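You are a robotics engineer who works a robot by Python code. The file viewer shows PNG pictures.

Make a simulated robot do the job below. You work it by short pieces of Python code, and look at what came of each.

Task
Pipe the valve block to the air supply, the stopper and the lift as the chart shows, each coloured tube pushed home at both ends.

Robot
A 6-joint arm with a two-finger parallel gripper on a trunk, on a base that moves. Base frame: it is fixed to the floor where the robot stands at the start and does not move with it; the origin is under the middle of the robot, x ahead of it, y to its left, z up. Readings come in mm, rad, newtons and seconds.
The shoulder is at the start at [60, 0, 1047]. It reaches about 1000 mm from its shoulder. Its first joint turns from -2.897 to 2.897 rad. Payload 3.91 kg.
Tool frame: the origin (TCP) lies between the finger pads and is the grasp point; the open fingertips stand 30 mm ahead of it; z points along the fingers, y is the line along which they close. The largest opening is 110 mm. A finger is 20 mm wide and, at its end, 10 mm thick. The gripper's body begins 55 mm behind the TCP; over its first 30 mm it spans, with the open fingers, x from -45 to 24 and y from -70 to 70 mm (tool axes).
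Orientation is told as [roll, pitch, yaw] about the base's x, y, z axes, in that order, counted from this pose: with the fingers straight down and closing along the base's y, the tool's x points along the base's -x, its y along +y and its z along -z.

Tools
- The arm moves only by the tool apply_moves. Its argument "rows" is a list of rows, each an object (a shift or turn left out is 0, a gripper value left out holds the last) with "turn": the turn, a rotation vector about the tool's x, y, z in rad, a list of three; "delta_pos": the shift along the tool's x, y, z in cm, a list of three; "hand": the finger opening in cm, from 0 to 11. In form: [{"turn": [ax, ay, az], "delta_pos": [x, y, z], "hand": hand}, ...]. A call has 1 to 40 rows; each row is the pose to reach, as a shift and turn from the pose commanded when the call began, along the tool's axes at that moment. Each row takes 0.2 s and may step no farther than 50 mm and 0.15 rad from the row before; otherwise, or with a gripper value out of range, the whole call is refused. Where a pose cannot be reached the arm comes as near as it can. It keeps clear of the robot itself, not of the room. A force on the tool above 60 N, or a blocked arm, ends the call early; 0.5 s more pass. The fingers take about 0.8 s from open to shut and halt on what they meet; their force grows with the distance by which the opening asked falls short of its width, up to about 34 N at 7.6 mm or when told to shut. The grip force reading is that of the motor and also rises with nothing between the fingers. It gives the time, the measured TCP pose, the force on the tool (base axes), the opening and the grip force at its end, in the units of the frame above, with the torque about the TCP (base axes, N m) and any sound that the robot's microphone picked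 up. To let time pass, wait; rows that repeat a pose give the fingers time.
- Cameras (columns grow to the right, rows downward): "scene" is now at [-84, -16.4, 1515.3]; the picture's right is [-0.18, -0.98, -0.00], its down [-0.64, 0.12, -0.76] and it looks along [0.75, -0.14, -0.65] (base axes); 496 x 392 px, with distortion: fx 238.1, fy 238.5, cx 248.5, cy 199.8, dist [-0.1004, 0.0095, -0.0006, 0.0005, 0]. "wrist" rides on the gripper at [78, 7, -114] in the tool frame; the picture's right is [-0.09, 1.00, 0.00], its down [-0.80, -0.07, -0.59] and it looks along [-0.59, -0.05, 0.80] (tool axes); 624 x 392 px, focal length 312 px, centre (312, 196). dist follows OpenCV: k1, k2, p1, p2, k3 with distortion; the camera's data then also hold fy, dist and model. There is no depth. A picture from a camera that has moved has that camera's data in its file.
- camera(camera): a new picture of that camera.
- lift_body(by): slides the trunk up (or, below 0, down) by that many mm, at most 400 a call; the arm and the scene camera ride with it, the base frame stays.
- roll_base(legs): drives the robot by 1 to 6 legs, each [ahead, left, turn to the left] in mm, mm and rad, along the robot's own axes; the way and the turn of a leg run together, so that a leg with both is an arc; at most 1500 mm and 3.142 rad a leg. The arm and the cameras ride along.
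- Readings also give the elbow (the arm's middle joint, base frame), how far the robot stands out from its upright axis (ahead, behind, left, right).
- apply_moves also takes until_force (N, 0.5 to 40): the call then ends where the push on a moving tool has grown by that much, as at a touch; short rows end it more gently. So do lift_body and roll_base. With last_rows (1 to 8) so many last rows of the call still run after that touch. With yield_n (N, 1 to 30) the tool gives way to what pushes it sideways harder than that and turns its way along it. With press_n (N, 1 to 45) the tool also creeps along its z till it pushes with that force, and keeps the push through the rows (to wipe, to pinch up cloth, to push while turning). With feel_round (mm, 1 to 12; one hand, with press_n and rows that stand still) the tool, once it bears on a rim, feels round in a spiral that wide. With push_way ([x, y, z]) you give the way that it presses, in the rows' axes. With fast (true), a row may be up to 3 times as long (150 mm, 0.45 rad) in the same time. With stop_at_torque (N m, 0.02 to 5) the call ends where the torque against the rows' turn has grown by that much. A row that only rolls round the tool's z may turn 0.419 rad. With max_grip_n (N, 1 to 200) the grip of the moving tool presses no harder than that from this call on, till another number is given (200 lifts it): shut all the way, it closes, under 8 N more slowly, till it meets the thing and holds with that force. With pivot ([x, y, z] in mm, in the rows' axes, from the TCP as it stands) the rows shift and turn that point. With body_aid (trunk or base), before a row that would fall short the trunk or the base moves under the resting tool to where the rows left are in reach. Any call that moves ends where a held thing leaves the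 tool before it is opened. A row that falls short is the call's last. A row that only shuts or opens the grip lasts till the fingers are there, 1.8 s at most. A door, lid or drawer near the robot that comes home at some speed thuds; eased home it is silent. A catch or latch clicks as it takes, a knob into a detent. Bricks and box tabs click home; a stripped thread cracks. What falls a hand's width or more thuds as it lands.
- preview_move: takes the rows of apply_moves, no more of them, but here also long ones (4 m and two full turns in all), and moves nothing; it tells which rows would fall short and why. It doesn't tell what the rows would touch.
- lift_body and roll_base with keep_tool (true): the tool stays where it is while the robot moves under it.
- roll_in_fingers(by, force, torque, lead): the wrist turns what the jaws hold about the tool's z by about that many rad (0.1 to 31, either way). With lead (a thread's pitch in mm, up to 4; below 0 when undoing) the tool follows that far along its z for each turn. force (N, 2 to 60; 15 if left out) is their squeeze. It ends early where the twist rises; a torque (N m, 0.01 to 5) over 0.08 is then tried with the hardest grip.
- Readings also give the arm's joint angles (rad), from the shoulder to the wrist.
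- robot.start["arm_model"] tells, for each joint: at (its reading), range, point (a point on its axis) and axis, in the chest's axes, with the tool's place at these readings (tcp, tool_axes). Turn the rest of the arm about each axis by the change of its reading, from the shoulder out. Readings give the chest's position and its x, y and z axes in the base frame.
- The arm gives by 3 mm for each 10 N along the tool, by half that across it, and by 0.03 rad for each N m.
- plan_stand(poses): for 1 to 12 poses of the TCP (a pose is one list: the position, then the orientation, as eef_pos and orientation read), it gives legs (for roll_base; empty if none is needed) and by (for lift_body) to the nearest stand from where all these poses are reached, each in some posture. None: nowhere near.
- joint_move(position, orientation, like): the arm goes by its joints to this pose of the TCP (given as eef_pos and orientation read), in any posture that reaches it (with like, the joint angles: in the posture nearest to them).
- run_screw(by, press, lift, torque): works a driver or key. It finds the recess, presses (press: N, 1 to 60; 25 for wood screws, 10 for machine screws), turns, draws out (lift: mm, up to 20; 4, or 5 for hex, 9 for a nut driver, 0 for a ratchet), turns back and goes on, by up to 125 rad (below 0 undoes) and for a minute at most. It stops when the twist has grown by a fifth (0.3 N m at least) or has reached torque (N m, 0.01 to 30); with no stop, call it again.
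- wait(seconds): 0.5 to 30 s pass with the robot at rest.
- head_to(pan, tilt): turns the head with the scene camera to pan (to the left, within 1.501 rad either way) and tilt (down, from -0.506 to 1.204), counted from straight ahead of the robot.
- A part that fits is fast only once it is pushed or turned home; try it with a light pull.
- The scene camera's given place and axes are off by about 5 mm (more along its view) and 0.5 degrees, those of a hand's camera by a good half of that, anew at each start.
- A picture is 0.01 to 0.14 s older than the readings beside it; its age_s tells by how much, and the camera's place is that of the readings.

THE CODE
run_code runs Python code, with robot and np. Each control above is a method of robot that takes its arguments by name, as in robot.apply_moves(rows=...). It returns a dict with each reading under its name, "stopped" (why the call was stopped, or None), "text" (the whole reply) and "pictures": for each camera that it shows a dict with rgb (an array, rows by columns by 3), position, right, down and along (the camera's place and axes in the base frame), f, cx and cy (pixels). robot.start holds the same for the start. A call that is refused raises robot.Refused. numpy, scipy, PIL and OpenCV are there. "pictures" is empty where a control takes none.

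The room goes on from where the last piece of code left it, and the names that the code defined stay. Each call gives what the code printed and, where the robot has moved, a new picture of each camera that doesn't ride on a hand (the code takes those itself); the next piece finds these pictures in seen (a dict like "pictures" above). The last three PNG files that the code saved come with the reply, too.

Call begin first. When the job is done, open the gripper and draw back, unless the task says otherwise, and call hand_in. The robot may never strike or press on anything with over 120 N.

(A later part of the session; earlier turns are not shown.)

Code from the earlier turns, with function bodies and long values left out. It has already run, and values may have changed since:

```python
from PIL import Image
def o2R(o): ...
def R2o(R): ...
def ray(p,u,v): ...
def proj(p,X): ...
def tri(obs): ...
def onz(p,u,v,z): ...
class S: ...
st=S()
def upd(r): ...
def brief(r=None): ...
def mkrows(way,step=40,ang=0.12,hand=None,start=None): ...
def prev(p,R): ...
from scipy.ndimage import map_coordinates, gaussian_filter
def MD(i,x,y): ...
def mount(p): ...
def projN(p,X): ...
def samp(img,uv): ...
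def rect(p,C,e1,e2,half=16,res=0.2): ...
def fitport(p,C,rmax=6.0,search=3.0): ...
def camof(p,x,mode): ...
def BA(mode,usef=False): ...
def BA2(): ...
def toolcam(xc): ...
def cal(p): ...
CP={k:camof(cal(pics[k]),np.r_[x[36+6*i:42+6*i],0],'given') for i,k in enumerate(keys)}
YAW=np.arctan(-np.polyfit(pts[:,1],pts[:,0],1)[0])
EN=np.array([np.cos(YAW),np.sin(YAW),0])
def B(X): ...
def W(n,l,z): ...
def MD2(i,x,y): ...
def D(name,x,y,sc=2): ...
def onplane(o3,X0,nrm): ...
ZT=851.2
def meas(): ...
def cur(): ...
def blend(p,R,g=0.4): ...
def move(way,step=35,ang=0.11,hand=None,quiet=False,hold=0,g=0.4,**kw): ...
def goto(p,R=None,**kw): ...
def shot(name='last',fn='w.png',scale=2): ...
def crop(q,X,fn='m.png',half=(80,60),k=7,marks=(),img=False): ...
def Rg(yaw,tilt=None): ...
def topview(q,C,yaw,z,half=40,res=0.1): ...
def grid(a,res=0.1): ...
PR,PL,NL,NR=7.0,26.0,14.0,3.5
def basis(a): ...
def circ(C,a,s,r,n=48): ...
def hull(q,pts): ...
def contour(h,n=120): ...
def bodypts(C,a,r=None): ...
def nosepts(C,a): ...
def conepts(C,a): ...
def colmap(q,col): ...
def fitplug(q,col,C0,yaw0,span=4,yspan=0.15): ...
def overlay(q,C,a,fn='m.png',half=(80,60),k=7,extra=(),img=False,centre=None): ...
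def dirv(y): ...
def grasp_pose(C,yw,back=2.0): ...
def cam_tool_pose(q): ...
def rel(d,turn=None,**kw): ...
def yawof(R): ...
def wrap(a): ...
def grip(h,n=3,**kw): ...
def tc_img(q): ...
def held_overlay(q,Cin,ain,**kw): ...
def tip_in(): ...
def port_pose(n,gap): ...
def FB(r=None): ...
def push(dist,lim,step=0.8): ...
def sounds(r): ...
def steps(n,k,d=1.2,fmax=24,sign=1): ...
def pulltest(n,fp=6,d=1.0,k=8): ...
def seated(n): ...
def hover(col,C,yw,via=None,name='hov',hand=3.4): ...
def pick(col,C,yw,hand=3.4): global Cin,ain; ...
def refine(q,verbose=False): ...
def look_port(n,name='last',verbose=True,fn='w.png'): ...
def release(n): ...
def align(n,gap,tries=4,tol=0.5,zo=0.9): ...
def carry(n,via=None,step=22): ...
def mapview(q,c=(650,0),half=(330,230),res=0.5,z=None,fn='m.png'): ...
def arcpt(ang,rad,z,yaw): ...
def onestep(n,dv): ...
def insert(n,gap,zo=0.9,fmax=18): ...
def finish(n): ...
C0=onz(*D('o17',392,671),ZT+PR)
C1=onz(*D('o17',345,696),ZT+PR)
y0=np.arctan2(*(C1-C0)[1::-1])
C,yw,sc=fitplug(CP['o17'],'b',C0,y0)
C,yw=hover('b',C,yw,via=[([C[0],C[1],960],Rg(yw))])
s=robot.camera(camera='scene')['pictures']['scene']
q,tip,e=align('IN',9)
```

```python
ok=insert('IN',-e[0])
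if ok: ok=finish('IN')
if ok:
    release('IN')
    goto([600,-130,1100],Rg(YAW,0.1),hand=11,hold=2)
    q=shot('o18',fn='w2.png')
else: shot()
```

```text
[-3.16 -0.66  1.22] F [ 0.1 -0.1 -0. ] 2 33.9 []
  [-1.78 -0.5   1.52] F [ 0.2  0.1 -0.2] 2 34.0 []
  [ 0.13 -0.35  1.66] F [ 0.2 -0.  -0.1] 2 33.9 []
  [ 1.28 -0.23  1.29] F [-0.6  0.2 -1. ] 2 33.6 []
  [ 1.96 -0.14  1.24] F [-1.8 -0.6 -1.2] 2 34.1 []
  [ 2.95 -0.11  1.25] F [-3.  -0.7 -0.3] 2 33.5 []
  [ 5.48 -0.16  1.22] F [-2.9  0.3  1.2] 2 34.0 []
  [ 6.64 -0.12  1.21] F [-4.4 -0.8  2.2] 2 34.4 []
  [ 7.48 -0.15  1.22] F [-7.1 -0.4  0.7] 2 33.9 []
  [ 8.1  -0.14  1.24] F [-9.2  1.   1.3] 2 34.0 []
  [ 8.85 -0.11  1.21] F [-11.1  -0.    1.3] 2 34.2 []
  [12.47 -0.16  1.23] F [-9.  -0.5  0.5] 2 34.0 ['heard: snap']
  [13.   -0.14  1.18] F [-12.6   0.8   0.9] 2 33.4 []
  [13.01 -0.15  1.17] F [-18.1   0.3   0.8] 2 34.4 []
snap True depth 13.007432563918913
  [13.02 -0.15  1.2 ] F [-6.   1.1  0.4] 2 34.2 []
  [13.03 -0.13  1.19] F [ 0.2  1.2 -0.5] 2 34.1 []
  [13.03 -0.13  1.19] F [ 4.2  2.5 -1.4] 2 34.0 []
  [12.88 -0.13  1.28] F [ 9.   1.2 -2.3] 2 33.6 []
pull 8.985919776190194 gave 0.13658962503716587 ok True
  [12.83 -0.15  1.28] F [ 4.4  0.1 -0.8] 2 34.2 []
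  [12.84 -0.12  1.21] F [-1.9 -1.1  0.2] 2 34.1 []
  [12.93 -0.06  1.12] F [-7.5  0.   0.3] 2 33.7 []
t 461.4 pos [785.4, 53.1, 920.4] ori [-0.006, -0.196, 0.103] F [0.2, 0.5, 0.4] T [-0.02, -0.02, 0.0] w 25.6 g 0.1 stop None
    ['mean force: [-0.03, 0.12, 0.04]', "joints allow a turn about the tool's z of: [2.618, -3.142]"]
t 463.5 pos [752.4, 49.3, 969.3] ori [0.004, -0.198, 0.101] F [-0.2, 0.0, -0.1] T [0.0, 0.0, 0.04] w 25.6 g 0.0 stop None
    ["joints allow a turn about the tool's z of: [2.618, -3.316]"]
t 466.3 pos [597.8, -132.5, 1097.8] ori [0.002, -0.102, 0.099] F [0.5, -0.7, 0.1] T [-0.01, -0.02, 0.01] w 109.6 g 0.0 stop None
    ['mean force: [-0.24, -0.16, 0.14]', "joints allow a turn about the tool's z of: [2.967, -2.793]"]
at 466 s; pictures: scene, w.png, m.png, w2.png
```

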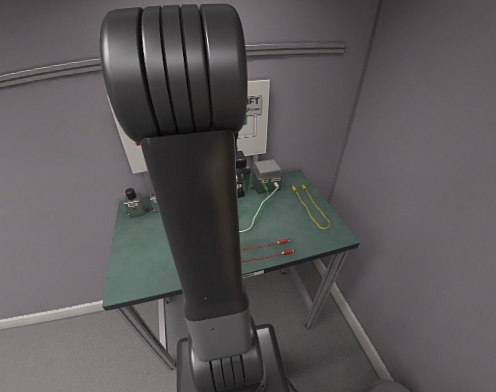

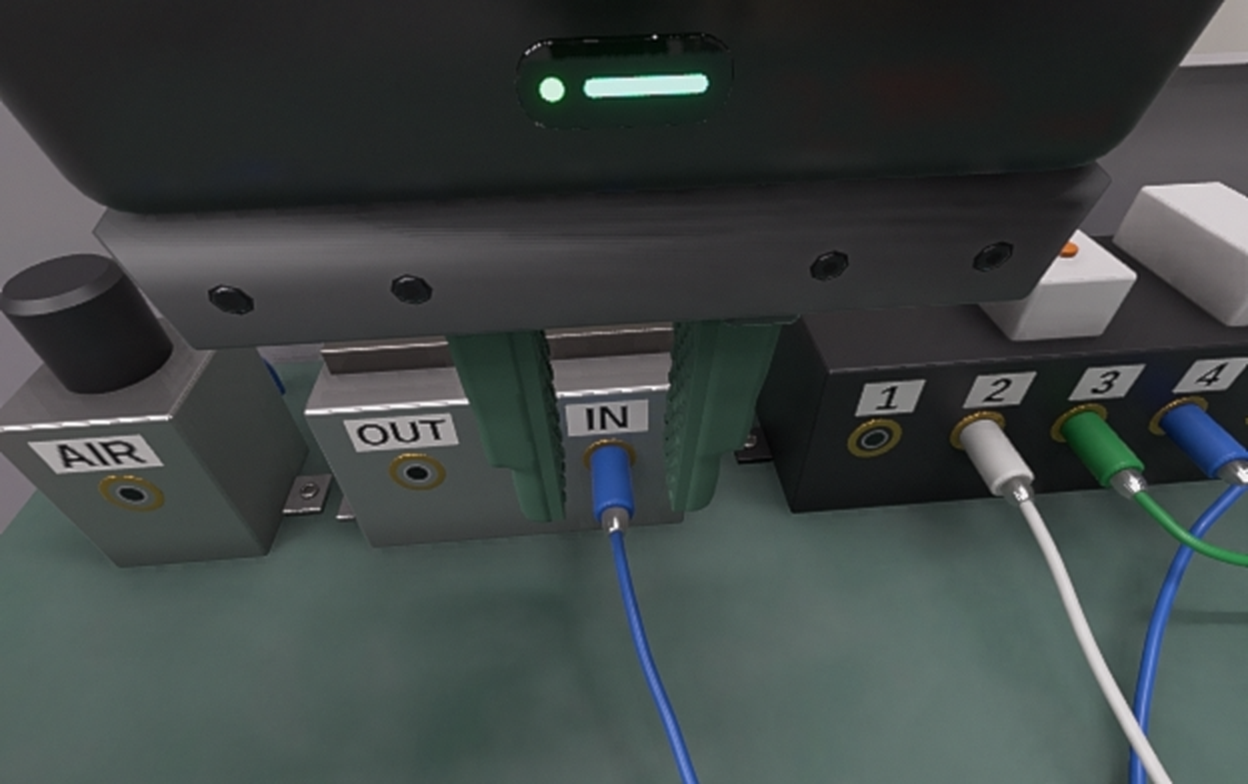

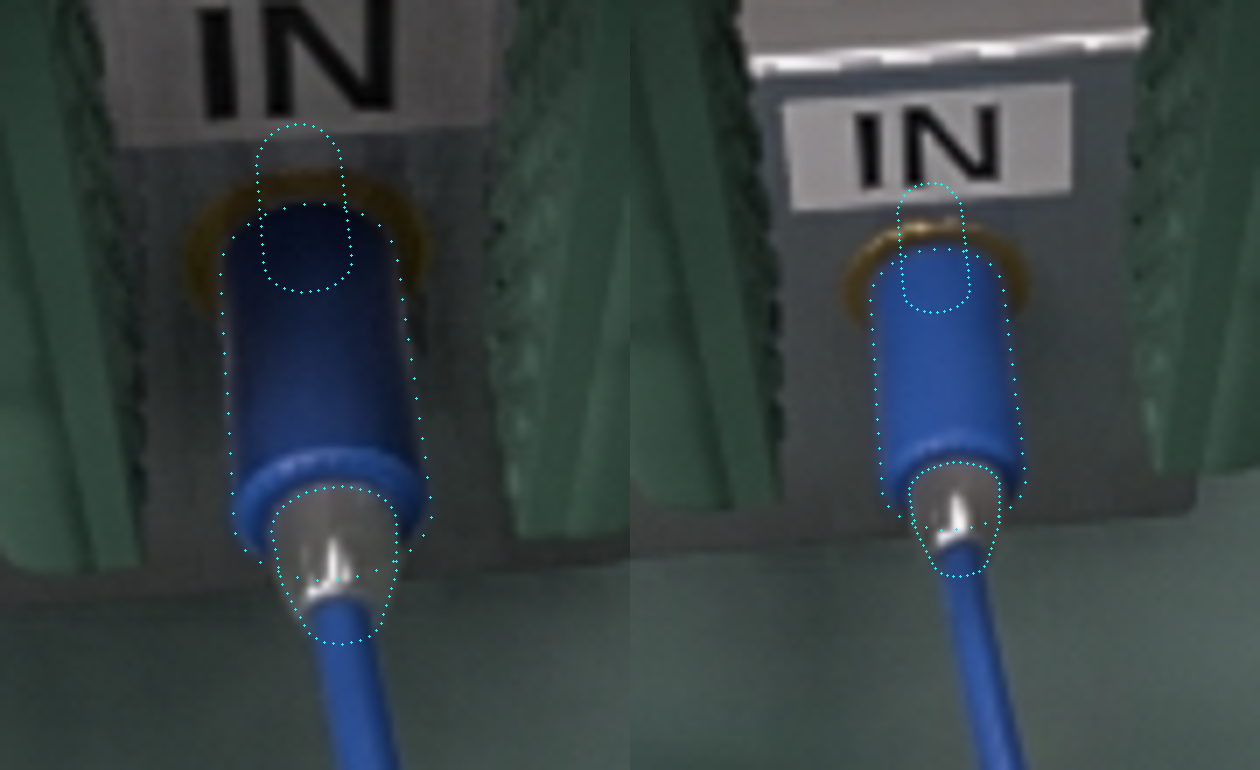

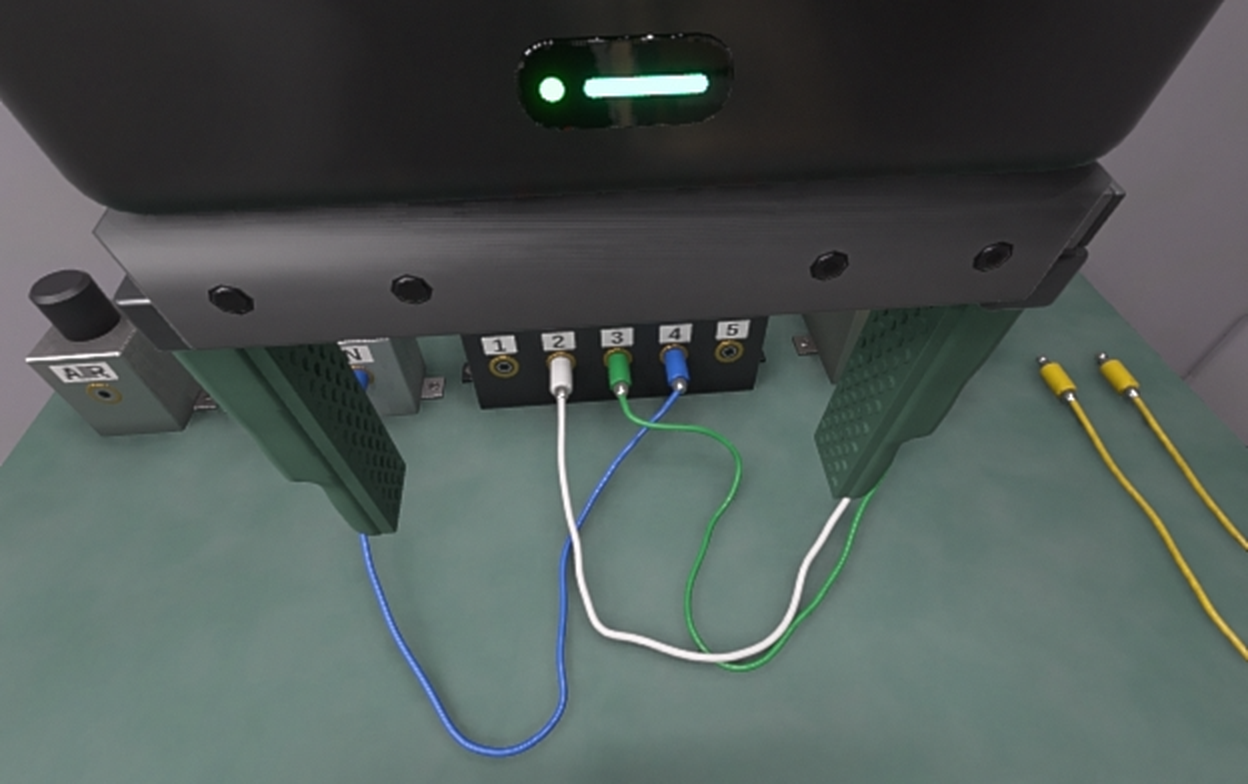

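```python
C=np.array([841.6,-456.6,858.2]);yw=0.05
R=Rg(yw,0.5);pg=C-3*dirv(yw)-R@np.array([0,0,27.5])
prev(pg,R)
move([([740,-440,1030],Rg(yw,0.4)),(pg+[-25,0,45],R)],hand=3.0,hold=2,step=25)
q=shot('y1a');C,yw,sc=fitplug(q,'y',C,yw);print(C,B(C),yw,sc,st.r['joint angles'])
overlay(q,C,dirv(yw))
```

```text
every row is in reach
t 471.6 pos [802.6, -455.5, 926.7] ori [0.004, -0.501, 0.047] F [0.0, -0.2, -0.6] T [0.01, 0.01, 0.0] w 29.9 g 0.1 stop None
    ['mean force: [0.05, 0.1, -0.07]', "joints allow a turn about the tool's z of: [3.665, -2.094]"]
[ 839.186 -458.407  858.2  ] [ -19.771 -334.304  858.2  ] 0.0833100157497584 0.4456649791436173 [0.532, 1.018, 0.0, 0.946, 0.384, 0.785, -0.799]
at 472 s; pictures: scene, w.png, m.png
```

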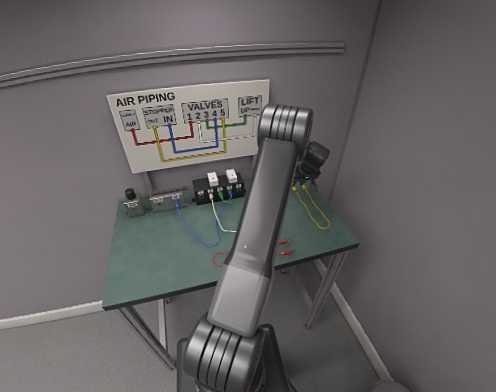

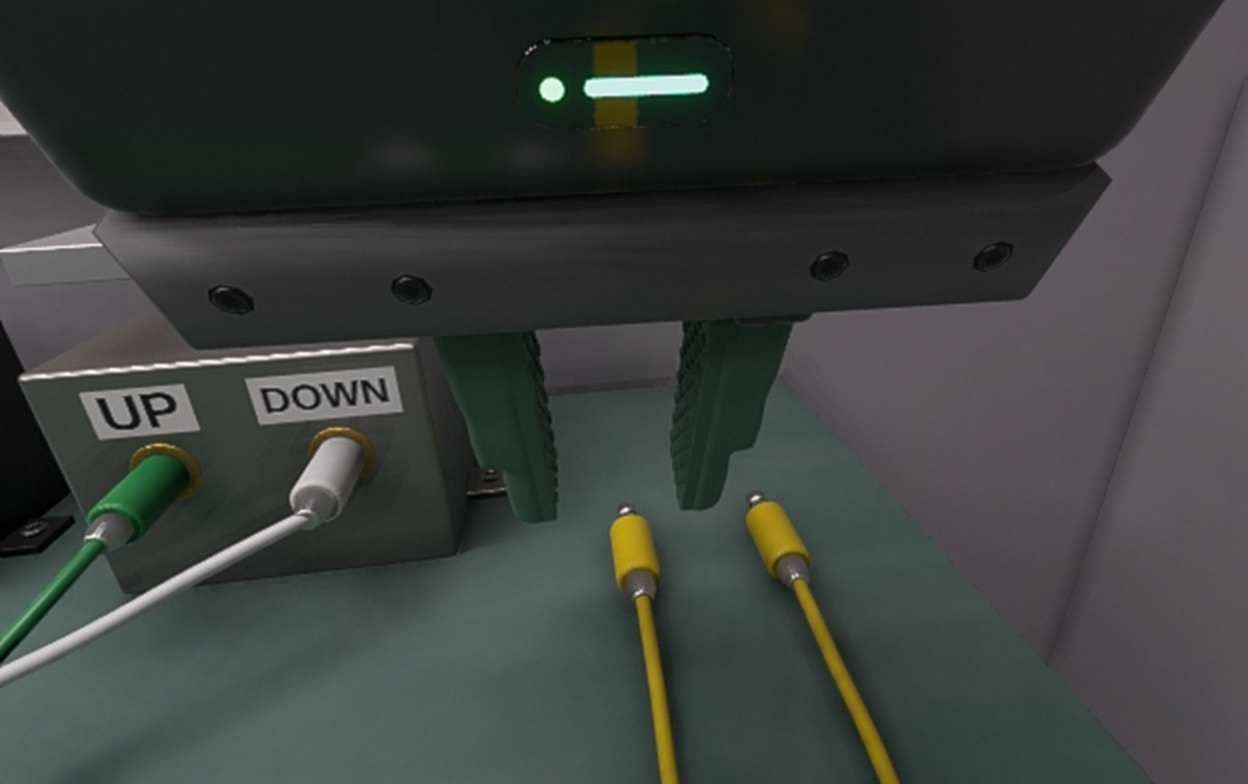

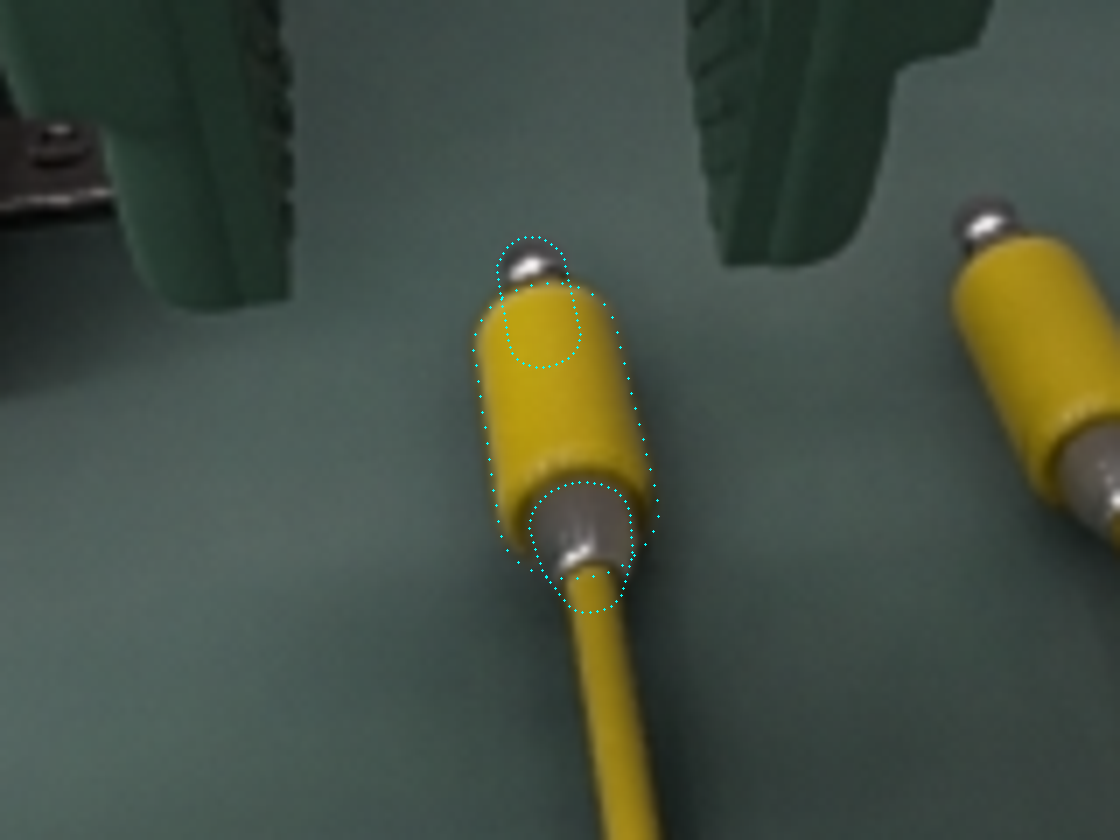

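```python
R=Rg(yw,0.5);pg=C+1*dirv(yw)-R@np.array([0,0,27.5])
goto(pg+[0,0,5],R,step=8,hold=2,until_force=4)
r=rel([0,0,-10],step=0.6,until_force=2.5)
assert abs(r['eef_pos'][2]-881.8)<2.5
rel([0,0,1.2],quiet=True,hold=1)
r=upd(robot.apply_moves(rows=[{'hand':h} for h in (2.6,2.2,1.8,1.4,1.0,1.0,1.0,1.0)]));brief()
q=shot('y1b',fn='w2.png')
pc,Rc=cur()
move([(pc+[0,0,2],None),(pc-35*EN+[0,0,2],None),(pc-35*EN,None)],step=4,hold=1,g=0)
r=upd(robot.apply_moves(rows=[{'hand':h} for h in (1.4,1.8,2.2,2.6,3.0,3.0,3.0)]));brief()
rel(np.array([0,0,30])-5*EN,step=8,hold=3)
q=shot('y1c');C,yw,sc=fitplug(q,'y',C-35*EN,yw,span=6);print(C,B(C),yw,sc);overlay(q,C,dirv(yw))
```

```text
t 474.1 pos [829.5, -458.0, 886.8] ori [0.006, -0.506, 0.08] F [-1.2, -0.1, -0.3] T [0.01, -0.03, 0.01] w 29.9 g 0.0 stop None
    ['mean force: [0.39, 0.29, 0.09]', "joints allow a turn about the tool's z of: [3.84, -2.094]"]
t 477.3 pos [828.5, -459.9, 882.7] ori [0.006, -0.506, 0.08] F [0.4, -1.3, 1.2] T [-0.04, -0.04, -0.03] w 30.0 g 0.3 stop stopped in row 13: the force on the tool changed by as much as was asked; the commanded pose now lies on the row's line, as far along as the tool got
    ["joints allow a turn about the tool's z of: [3.84, -2.094]", "stopped in row 13: the force on the tool changed by as much as was asked; the commanded pose now lies on the row's line, as far along as the tool got"]
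t 480.1 pos [827.0, -459.6, 881.9] ori [0.004, -0.506, 0.08] F [-0.7, 0.0, -0.5] T [0.02, -0.02, -0.02] w 12.9 g 13.7 stop None
    ['mean force: [-0.03, -0.01, 0.16]', "joints allow a turn about the tool's z of: [3.84, -2.094]"]
t 482.8 pos [793.0, -462.1, 883.0] ori [0.005, -0.506, 0.08] F [0.4, -0.6, 0.3] T [-0.03, -0.02, -0.02] w 12.9 g 13.7 stop None
    ["joints allow a turn about the tool's z of: [3.84, -2.094]"]
t 485.0 pos [793.8, -463.5, 882.6] ori [0.001, -0.503, 0.081] F [1.0, -0.9, 0.0] T [0.01, 0.0, 0.0] w 29.9 g 0.0 stop None
    ['mean force: [-0.07, 0.06, 0.14]', "joints allow a turn about the tool's z of: [3.84, -2.094]"]
t 486.5 pos [787.2, -462.3, 911.7] ori [0.001, -0.501, 0.081] F [0.2, 0.7, 0.0] T [0.0, -0.02, -0.01] w 29.9 g 0.0 stop None
    ['mean force: [-0.01, 0.41, -0.18]', "joints allow a turn about the tool's z of: [3.84, -2.094]"]
[ 802.045 -460.921  858.2  ] [ -56.974 -333.024  858.2  ] 0.043713708324228925 0.40991963454934405
at 487 s; pictures: scene, w2.png, w.png, m.png
```

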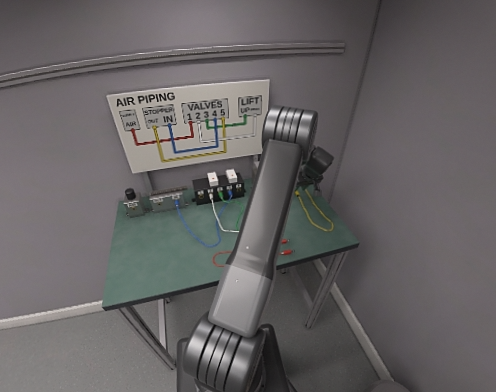

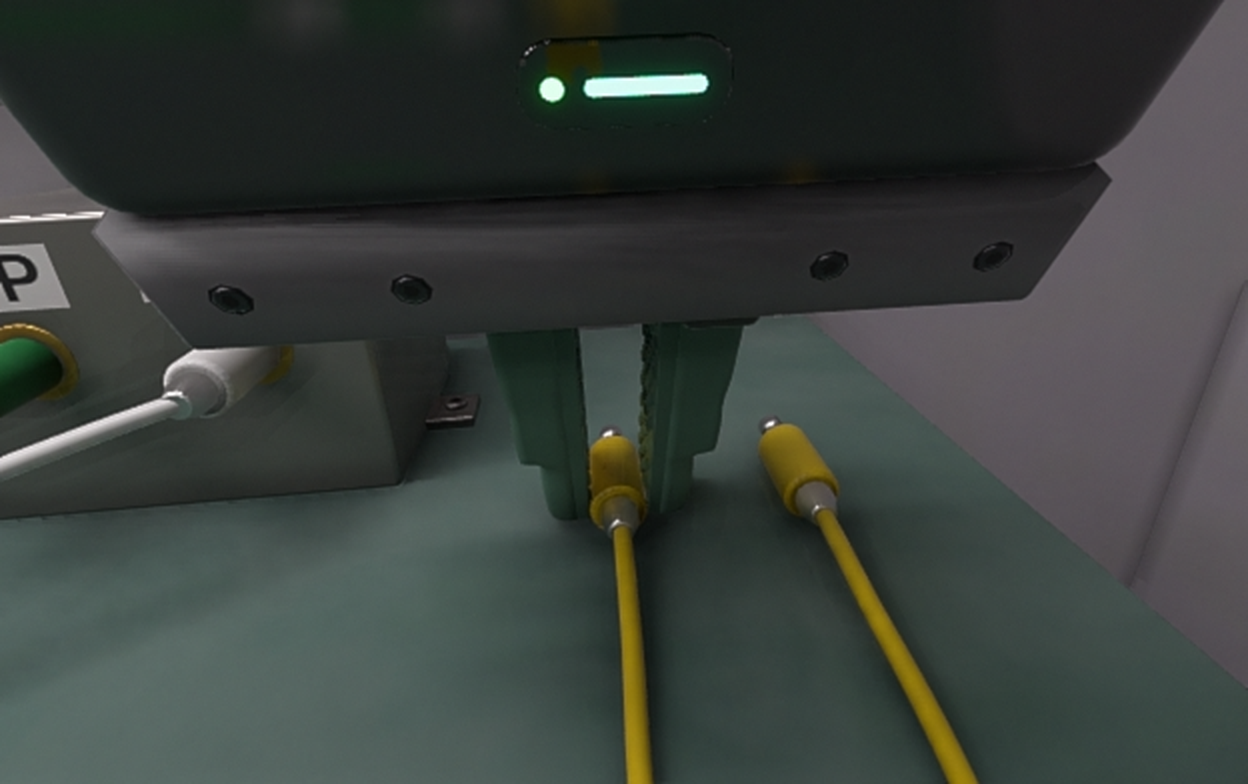

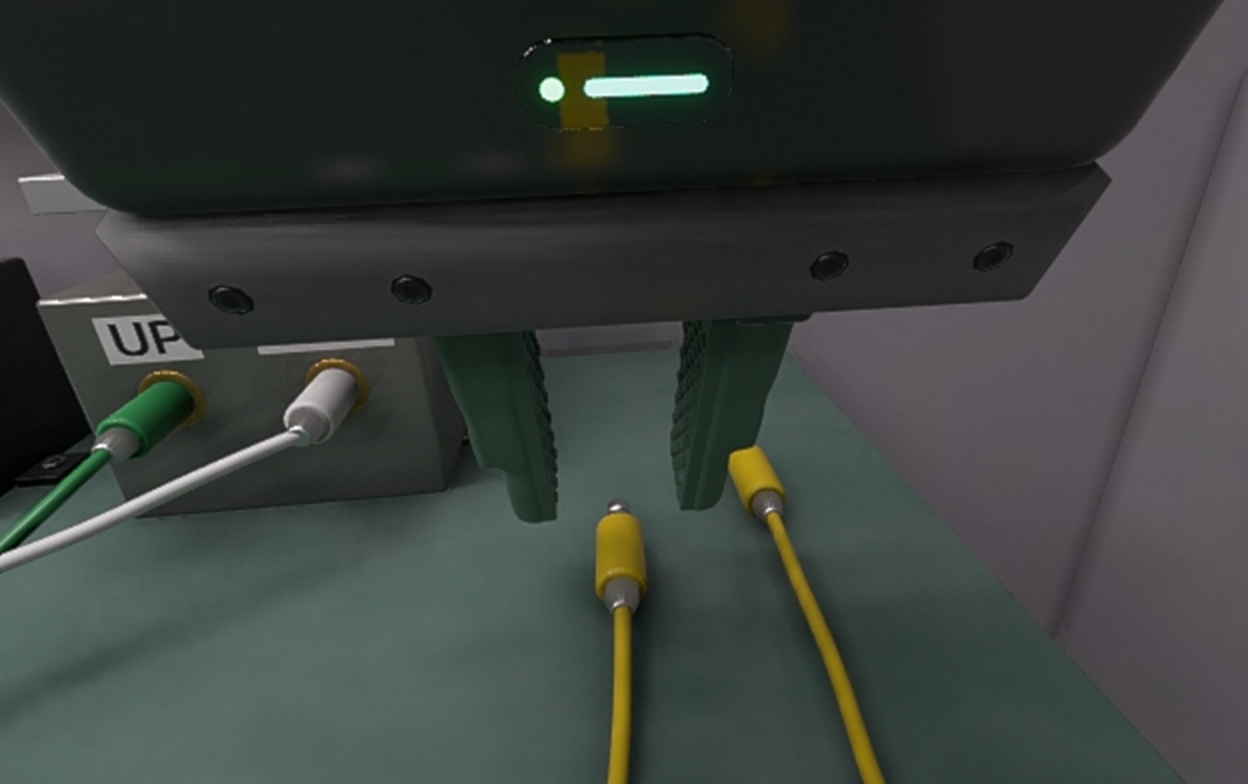

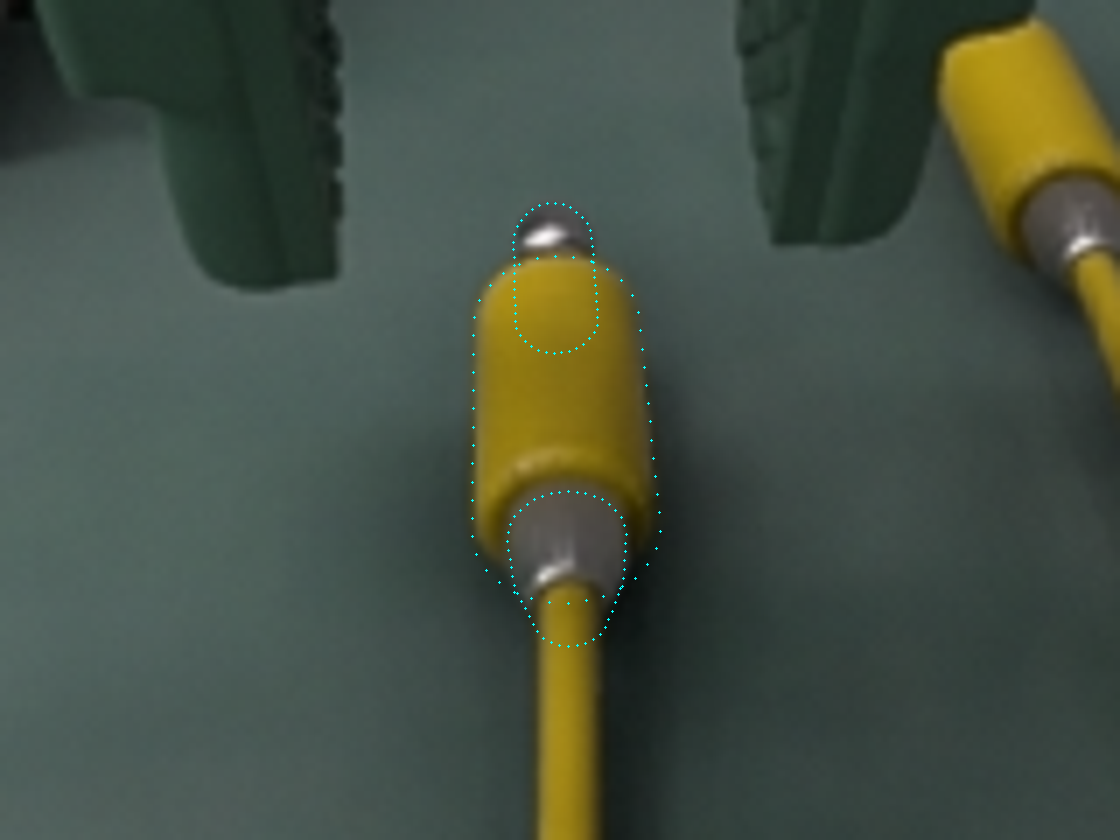

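```python
for uv in [(790,352),(1050,640)]: print('edge',onz(*D('y1c',*uv),ZT))
print('y2',onz(*D('y1c',756,480),ZT+PR))
C,yw=hover('y',C,yw)
pick('y',C,yw)
def scene(fn='s.png',box=(180,140,370,290),k=6):
    s=robot.camera(camera='scene')['pictures']['scene']
    im=Image.fromarray(s['rgb']).crop(box);im.resize((im.width*k,im.height*k),Image.BICUBIC).save(fn);return s
move([([780,-455,960],None),([730,-380,1010],Rg(YAW))],step=12,hold=2)
q=shot('y1d')
```

```text
edge [ 971.15 -547.67  851.2 ]
edge [ 777.016 -564.978  851.2  ]
y2 [ 840.209 -505.445  858.2  ]
hover fit [ 804.984 -459.925  858.2  ] 0.031 0.435 [0.49, 1.105, 0.0, 0.787, 0.11, 1.079, -0.576]
t 491.5 pos [796.3, -460.3, 881.8] ori [-0.003, -0.197, 0.035] F [-0.7, -0.9, 0.4] T [-0.03, 0.03, 0.01] w 33.7 g 0.0 stop stopped in row 11: the force on the tool changed by as much as was asked; the commanded pose now lies on the row's line, as far along as the tool got
    ["joints allow a turn about the tool's z of: [3.491, -2.443]", "stopped in row 11: the force on the tool changed by as much as was asked; the commanded pose now lies on the row's line, as far along as the tool got"]
  in tool [-3.199 -0.586 25.478] yaw 0.008 0.035 Tz 882.5 882.8
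t 494.3 pos [798.2, -460.9, 883.2] ori [0.002, -0.198, 0.033] F [0.2, -0.1, -0.1] T [0.05, 0.0, 0.01] w 12.5 g 30.6 stop None
    ['mean force: [-0.02, -0.14, 0.04]', "joints allow a turn about the tool's z of: [3.491, -2.443]"]
t 495.6 pos [796.1, -460.0, 906.1] ori [0.002, -0.198, 0.036] F [-0.2, 0.7, -0.2] T [-0.04, -0.01, 0.0] w 12.5 g 30.0 stop None
    ['mean force: [0.6, -0.01, 0.14]', "joints allow a turn about the tool's z of: [3.491, -2.443]"]
Cin [-3.731  0.    26.4  ]
t 498.9 pos [731.7, -379.4, 1010.7] ori [0.002, -0.2, 0.095] F [0.5, -0.2, 0.0] T [-0.02, -0.02, 0.0] w 12.5 g 30.7 stop None
    ['mean force: [-0.13, -0.06, 0.3]', "joints allow a turn about the tool's z of: [3.491, -2.443]"]
at 499 s; pictures: scene, m.png, w.png
```

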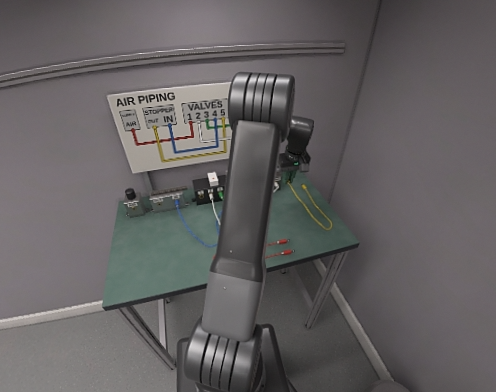

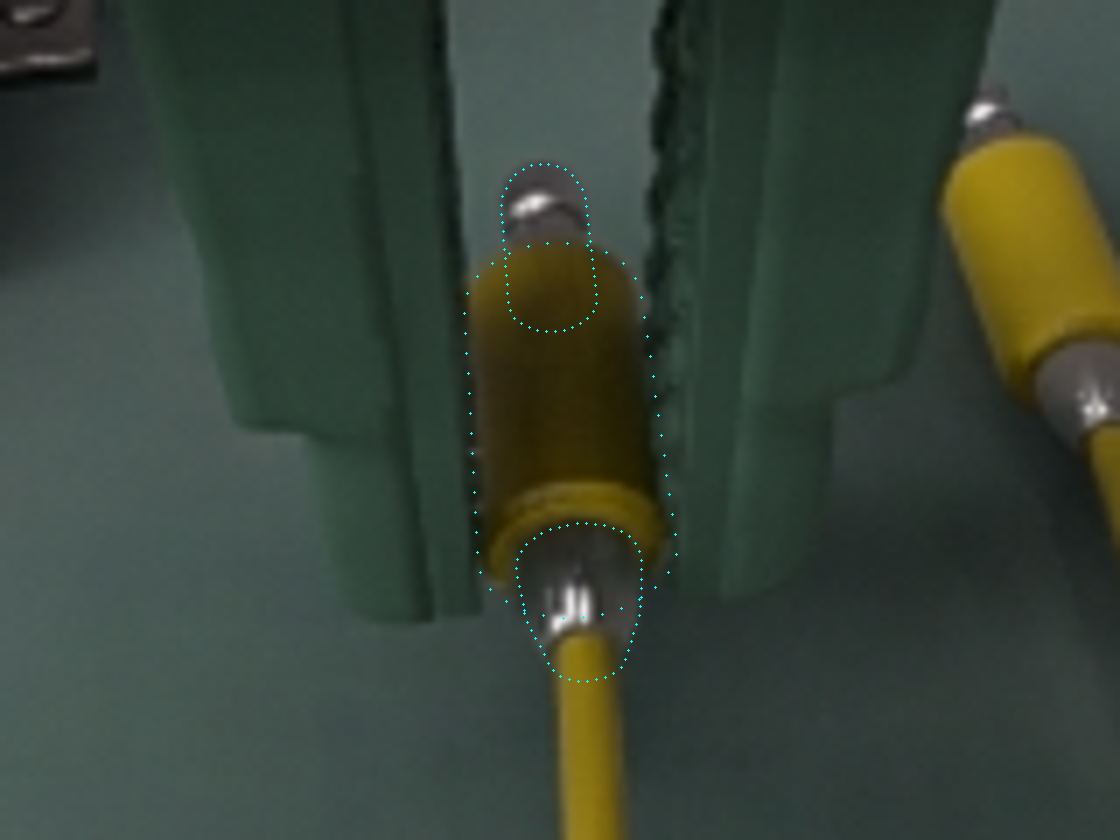

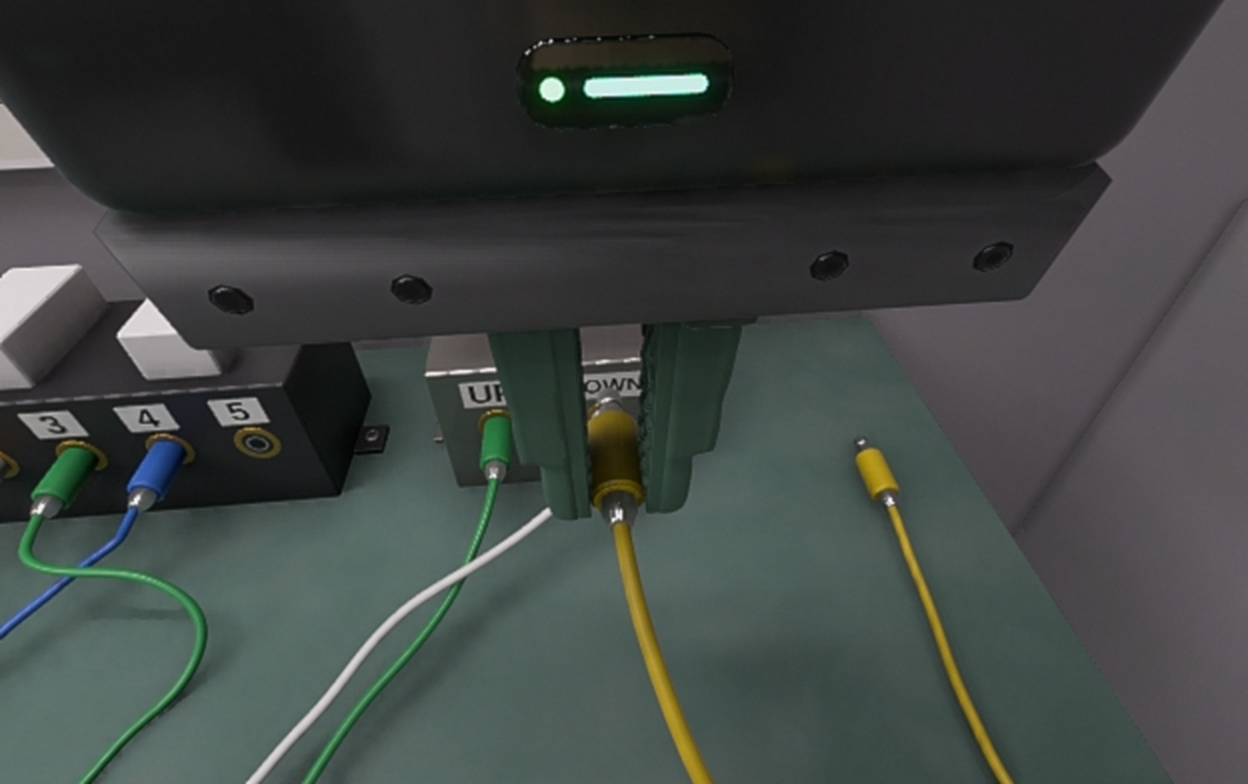

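```python
def track_y2():
    s=robot.camera(camera='scene')['pictures']['scene']
    m=colmap(s,'y');m=gaussian_filter(m,1.3)
    mask=np.zeros_like(m);mask[172:215,283:335]=1
    v,u=np.unravel_index((m*mask).argmax(),m.shape)
    X=onz(s,u+.5,v+.5,ZT+PR);print('  y2',X,(u,v),round(m[v,u],2));return X
p1,R1=port_pose('5',16)
X0=None
for tgt in [[725,-340,1000],[720,-300,985],[725,-265,975],[740,-235,965],p1+[0,0,35]-10*EN]:
    goto(tgt,R1,step=8,hold=2,quiet=True);X=track_y2()
    if X[1]<-535: break
scene();q=shot('y1e')
```

```text
y2 [ 839.155 -502.21   858.2  ] (np.int64(304), np.int64(187)) 0.52
  y2 [ 839.318 -502.195  858.2  ] (np.int64(304), np.int64(187)) 0.5
  y2 [ 839.389 -502.129  858.2  ] (np.int64(304), np.int64(187)) 0.51
  y2 [ 839.634 -502.209  858.2  ] (np.int64(304), np.int64(187)) 0.52
  y2 [ 839.624 -501.949  858.2  ] (np.int64(304), np.int64(187)) 0.53
at 507 s; pictures: scene, s.png, w.png
```

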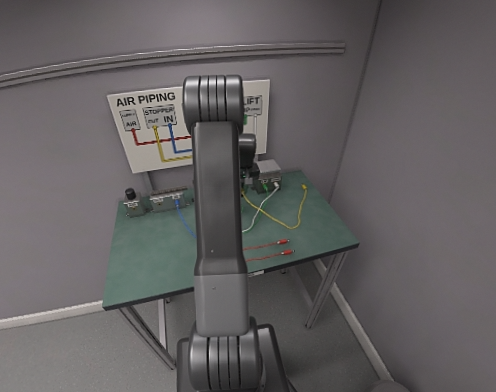

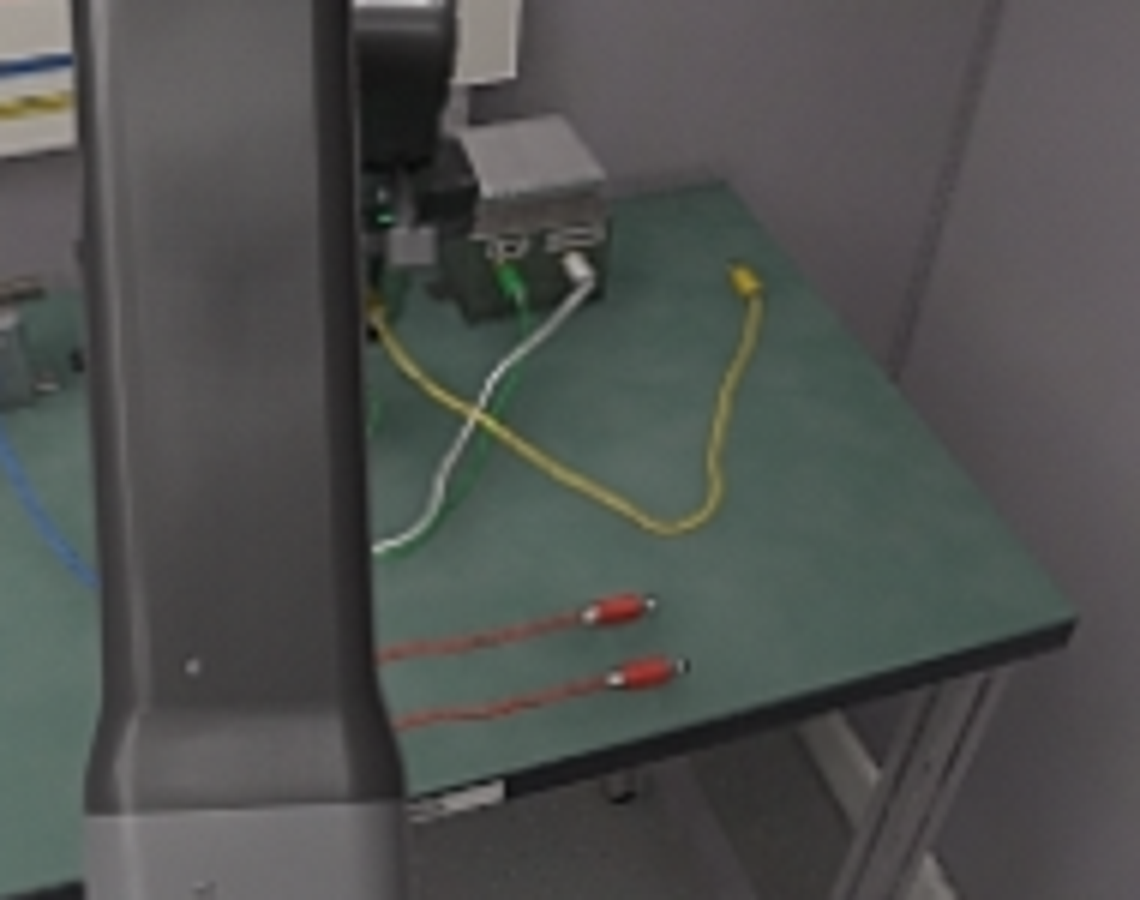

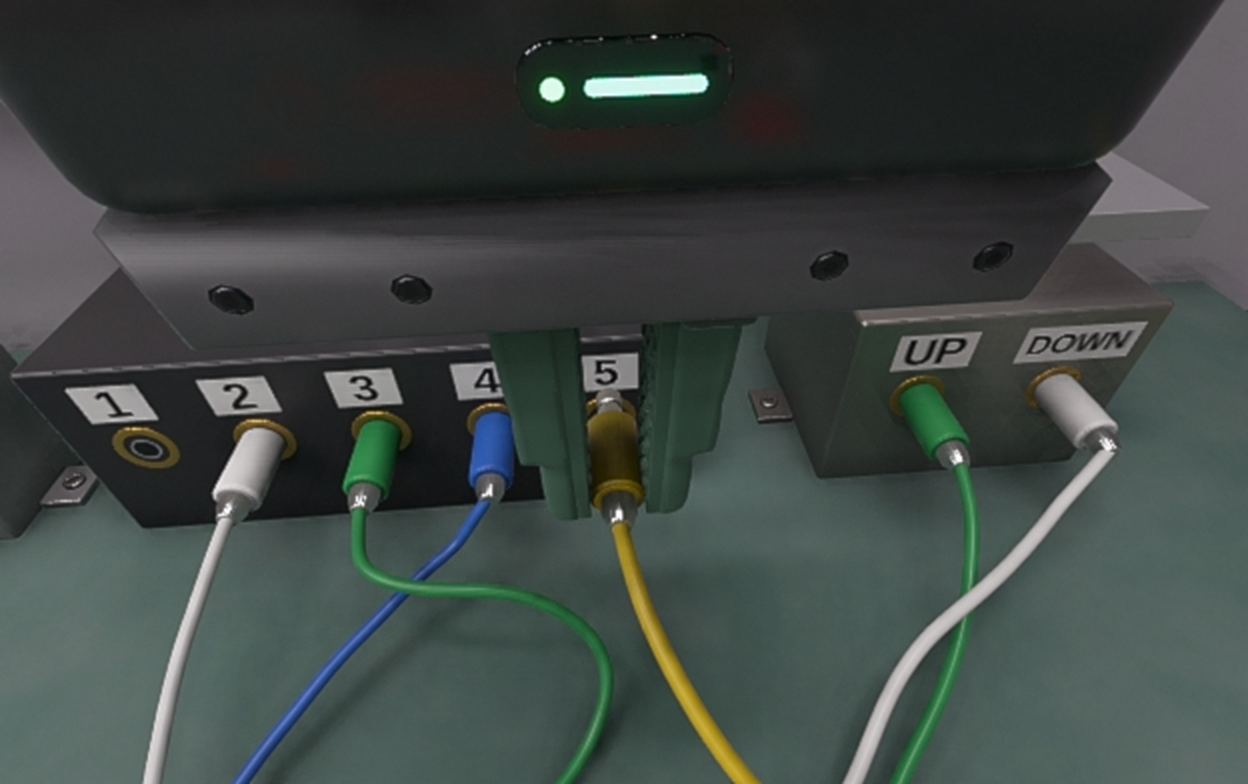

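```python
r=move([(p1,R1)],step=5,hold=2,until_force=3)
q,tip,e=align('5',10)
```

```text
t 509.4 pos [781.6, -208.2, 919.2] ori [0.001, -0.204, 0.102] F [-0.3, -0.5, 0.0] T [0.01, -0.01, 0.03] w 12.5 g 29.9 stop None
    ['mean force: [0.07, 0.23, -0.47]', "joints allow a turn about the tool's z of: [3.142, -2.618]"]
tip-port (n,l,z) [-16.216   0.035  -0.093] yaw err 0.0006 pitch 0.007 ['1', '5']
tip-port (n,l,z) [-9.493 -0.106  1.005] yaw err 0.0004 pitch 0.0074 ['1', '5']
at 510 s; pictures: scene, w.png, m.png
```

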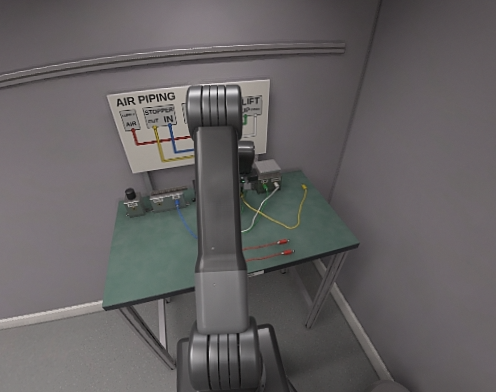

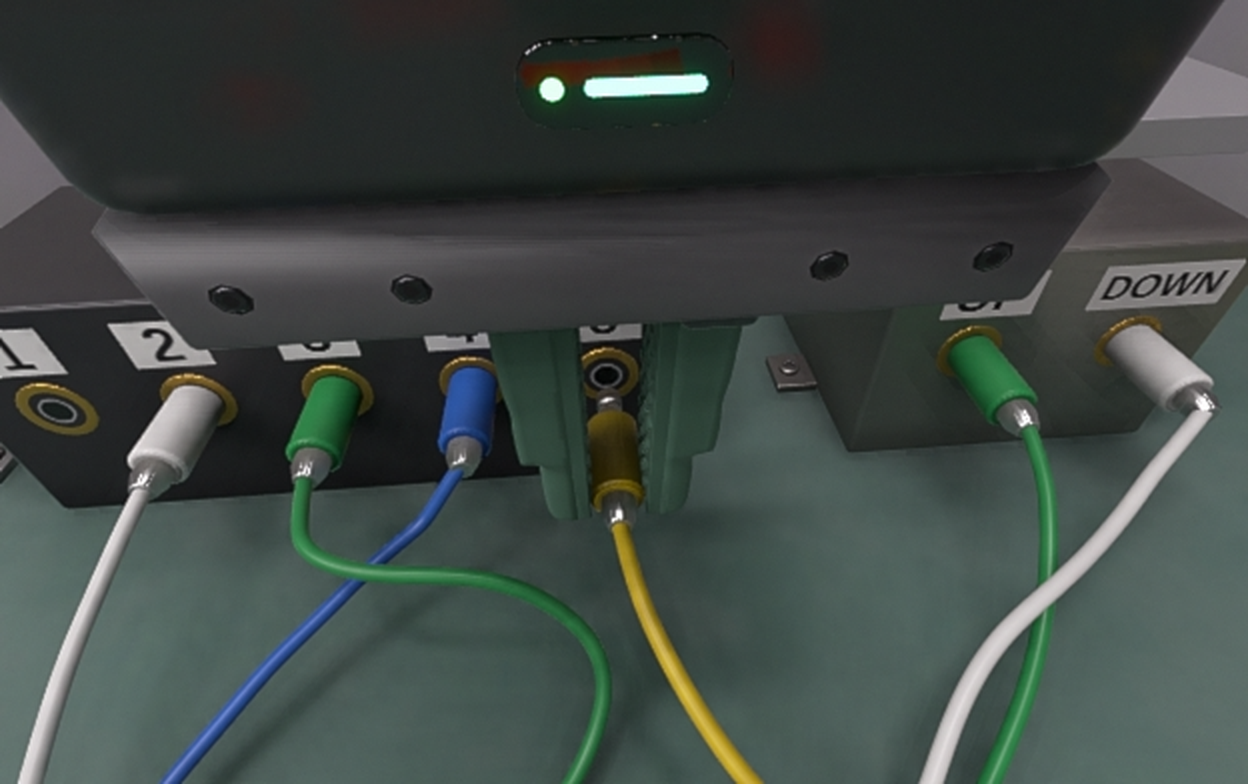

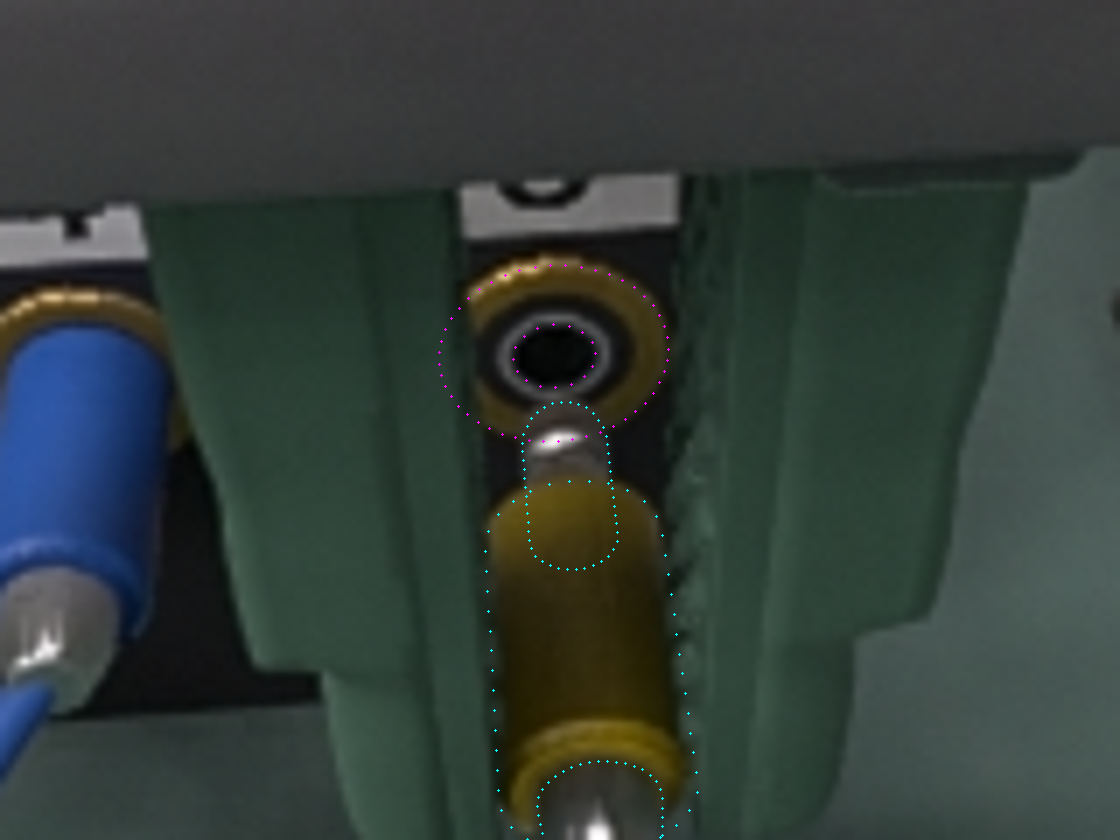

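```python
ok=insert('5',-e[0])
if ok: ok=finish('5')
if ok:
    release('5')
    Image.open('m.png').save('m2.png')
    C=np.array([841.5,-505,858.2]);yw=0.05
    C,yw=hover('y',C,yw,via=[([740,-300,1010],None),([780,-500,980],Rg(yw))])
    print(B(C))
else: shot()
```

```text
[-3.16 -0.05  1.62] F [ 0.6 -0.1  0.1] 1 30.3 []
  [-1.47  0.44  0.76] F [-0.1  0.2 -0.2] 1 30.5 []
  [-0.88  0.57  1.22] F [-0.3  0.1 -0. ] 1 30.2 []
  [ 0.57 -0.63  1.9 ] F [-1.5 -1.5 -0.4] 1 30.2 []
  [ 1.26 -0.62  1.82] F [-2.3 -1.9  1.6] 1 30.0 []
  [ 2.86 -0.07  0.99] F [-3.7 -0.8  0.1] 1 29.8 []
  [ 5.47 -0.63 -0.11] F [-3.2 -1.   0. ] 0 30.4 []
  [ 5.19 -0.12 -0.86] F [-3.8 -1.6  0.6] 0 30.2 []
  [6.76 0.03 1.06] F [-7.5 -0.5  0.6] 0 30.0 []
  [7.36 0.02 0.73] F [-10.4  -1.5   0.2] 0 30.5 []
  [10.17 -0.35  1.28] F [-9.3  0.2  0.7] 0 30.4 []
  [12.02  0.06  1.88] F [-9.   0.9  0.6] 0 30.4 ['heard: snap']
  [13.11 -0.24  2.28] F [-13.    1.1   1.2] 0 30.0 []
  [13.12 -0.26  2.28] F [-15.8   1.6   2.7] 0 30.1 []
  [12.82 -0.51  0.76] F [-20.4   0.8   1. ] 0 30.7 []
snap True depth 12.820468579046478
  [12.61 -0.77  1.06] F [-8.5  1.5  0.6] 0 30.4 []
  [12.15  0.06  0.97] F [-3.3  0.7 -0. ] 0 30.0 []
  [12.42  0.22  0.27] F [ 0.4  2.1 -1.1] 0 30.9 []
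  [12.3  -2.54  0.88] F [ 3.8  2.6 -1.2] 0 30.1 []
  [12.15 -0.52  0.66] F [ 5.8  2.  -1.3] 0 30.1 []
pull 5.81568555152583 gave 0.46115641824632725 ok True
  [11.88  0.69  1.23] F [ 1.1  2.6 -1.1] 0 29.6 []
  [12.95  0.36  0.23] F [-4.3  2.5  0.2] 0 29.6 []
t 536.4 pos [808.9, -207.0, 919.6] ori [0.003, -0.195, 0.104] F [0.1, -0.2, -0.3] T [-0.03, 0.01, -0.01] w 26.3 g 0.0 stop None
    ['mean force: [0.04, 0.36, -0.17]', "joints allow a turn about the tool's z of: [3.142, -2.618]"]
t 538.4 pos [775.8, -209.7, 970.2] ori [-0.003, -0.203, 0.103] F [0.4, -0.1, 0.1] T [-0.02, 0.03, 0.0] w 26.3 g 0.1 stop None
    ["joints allow a turn about the tool's z of: [3.142, -2.618]"]
hover fit [ 843.508 -507.901  858.2  ] 0.064 0.419 [0.52, 1.267, 0.0, 0.442, 0.112, 1.267, -0.597]
[ -20.509 -383.98   858.2  ]
at 541 s; pictures: scene, m2.png, w.png, m.png
```

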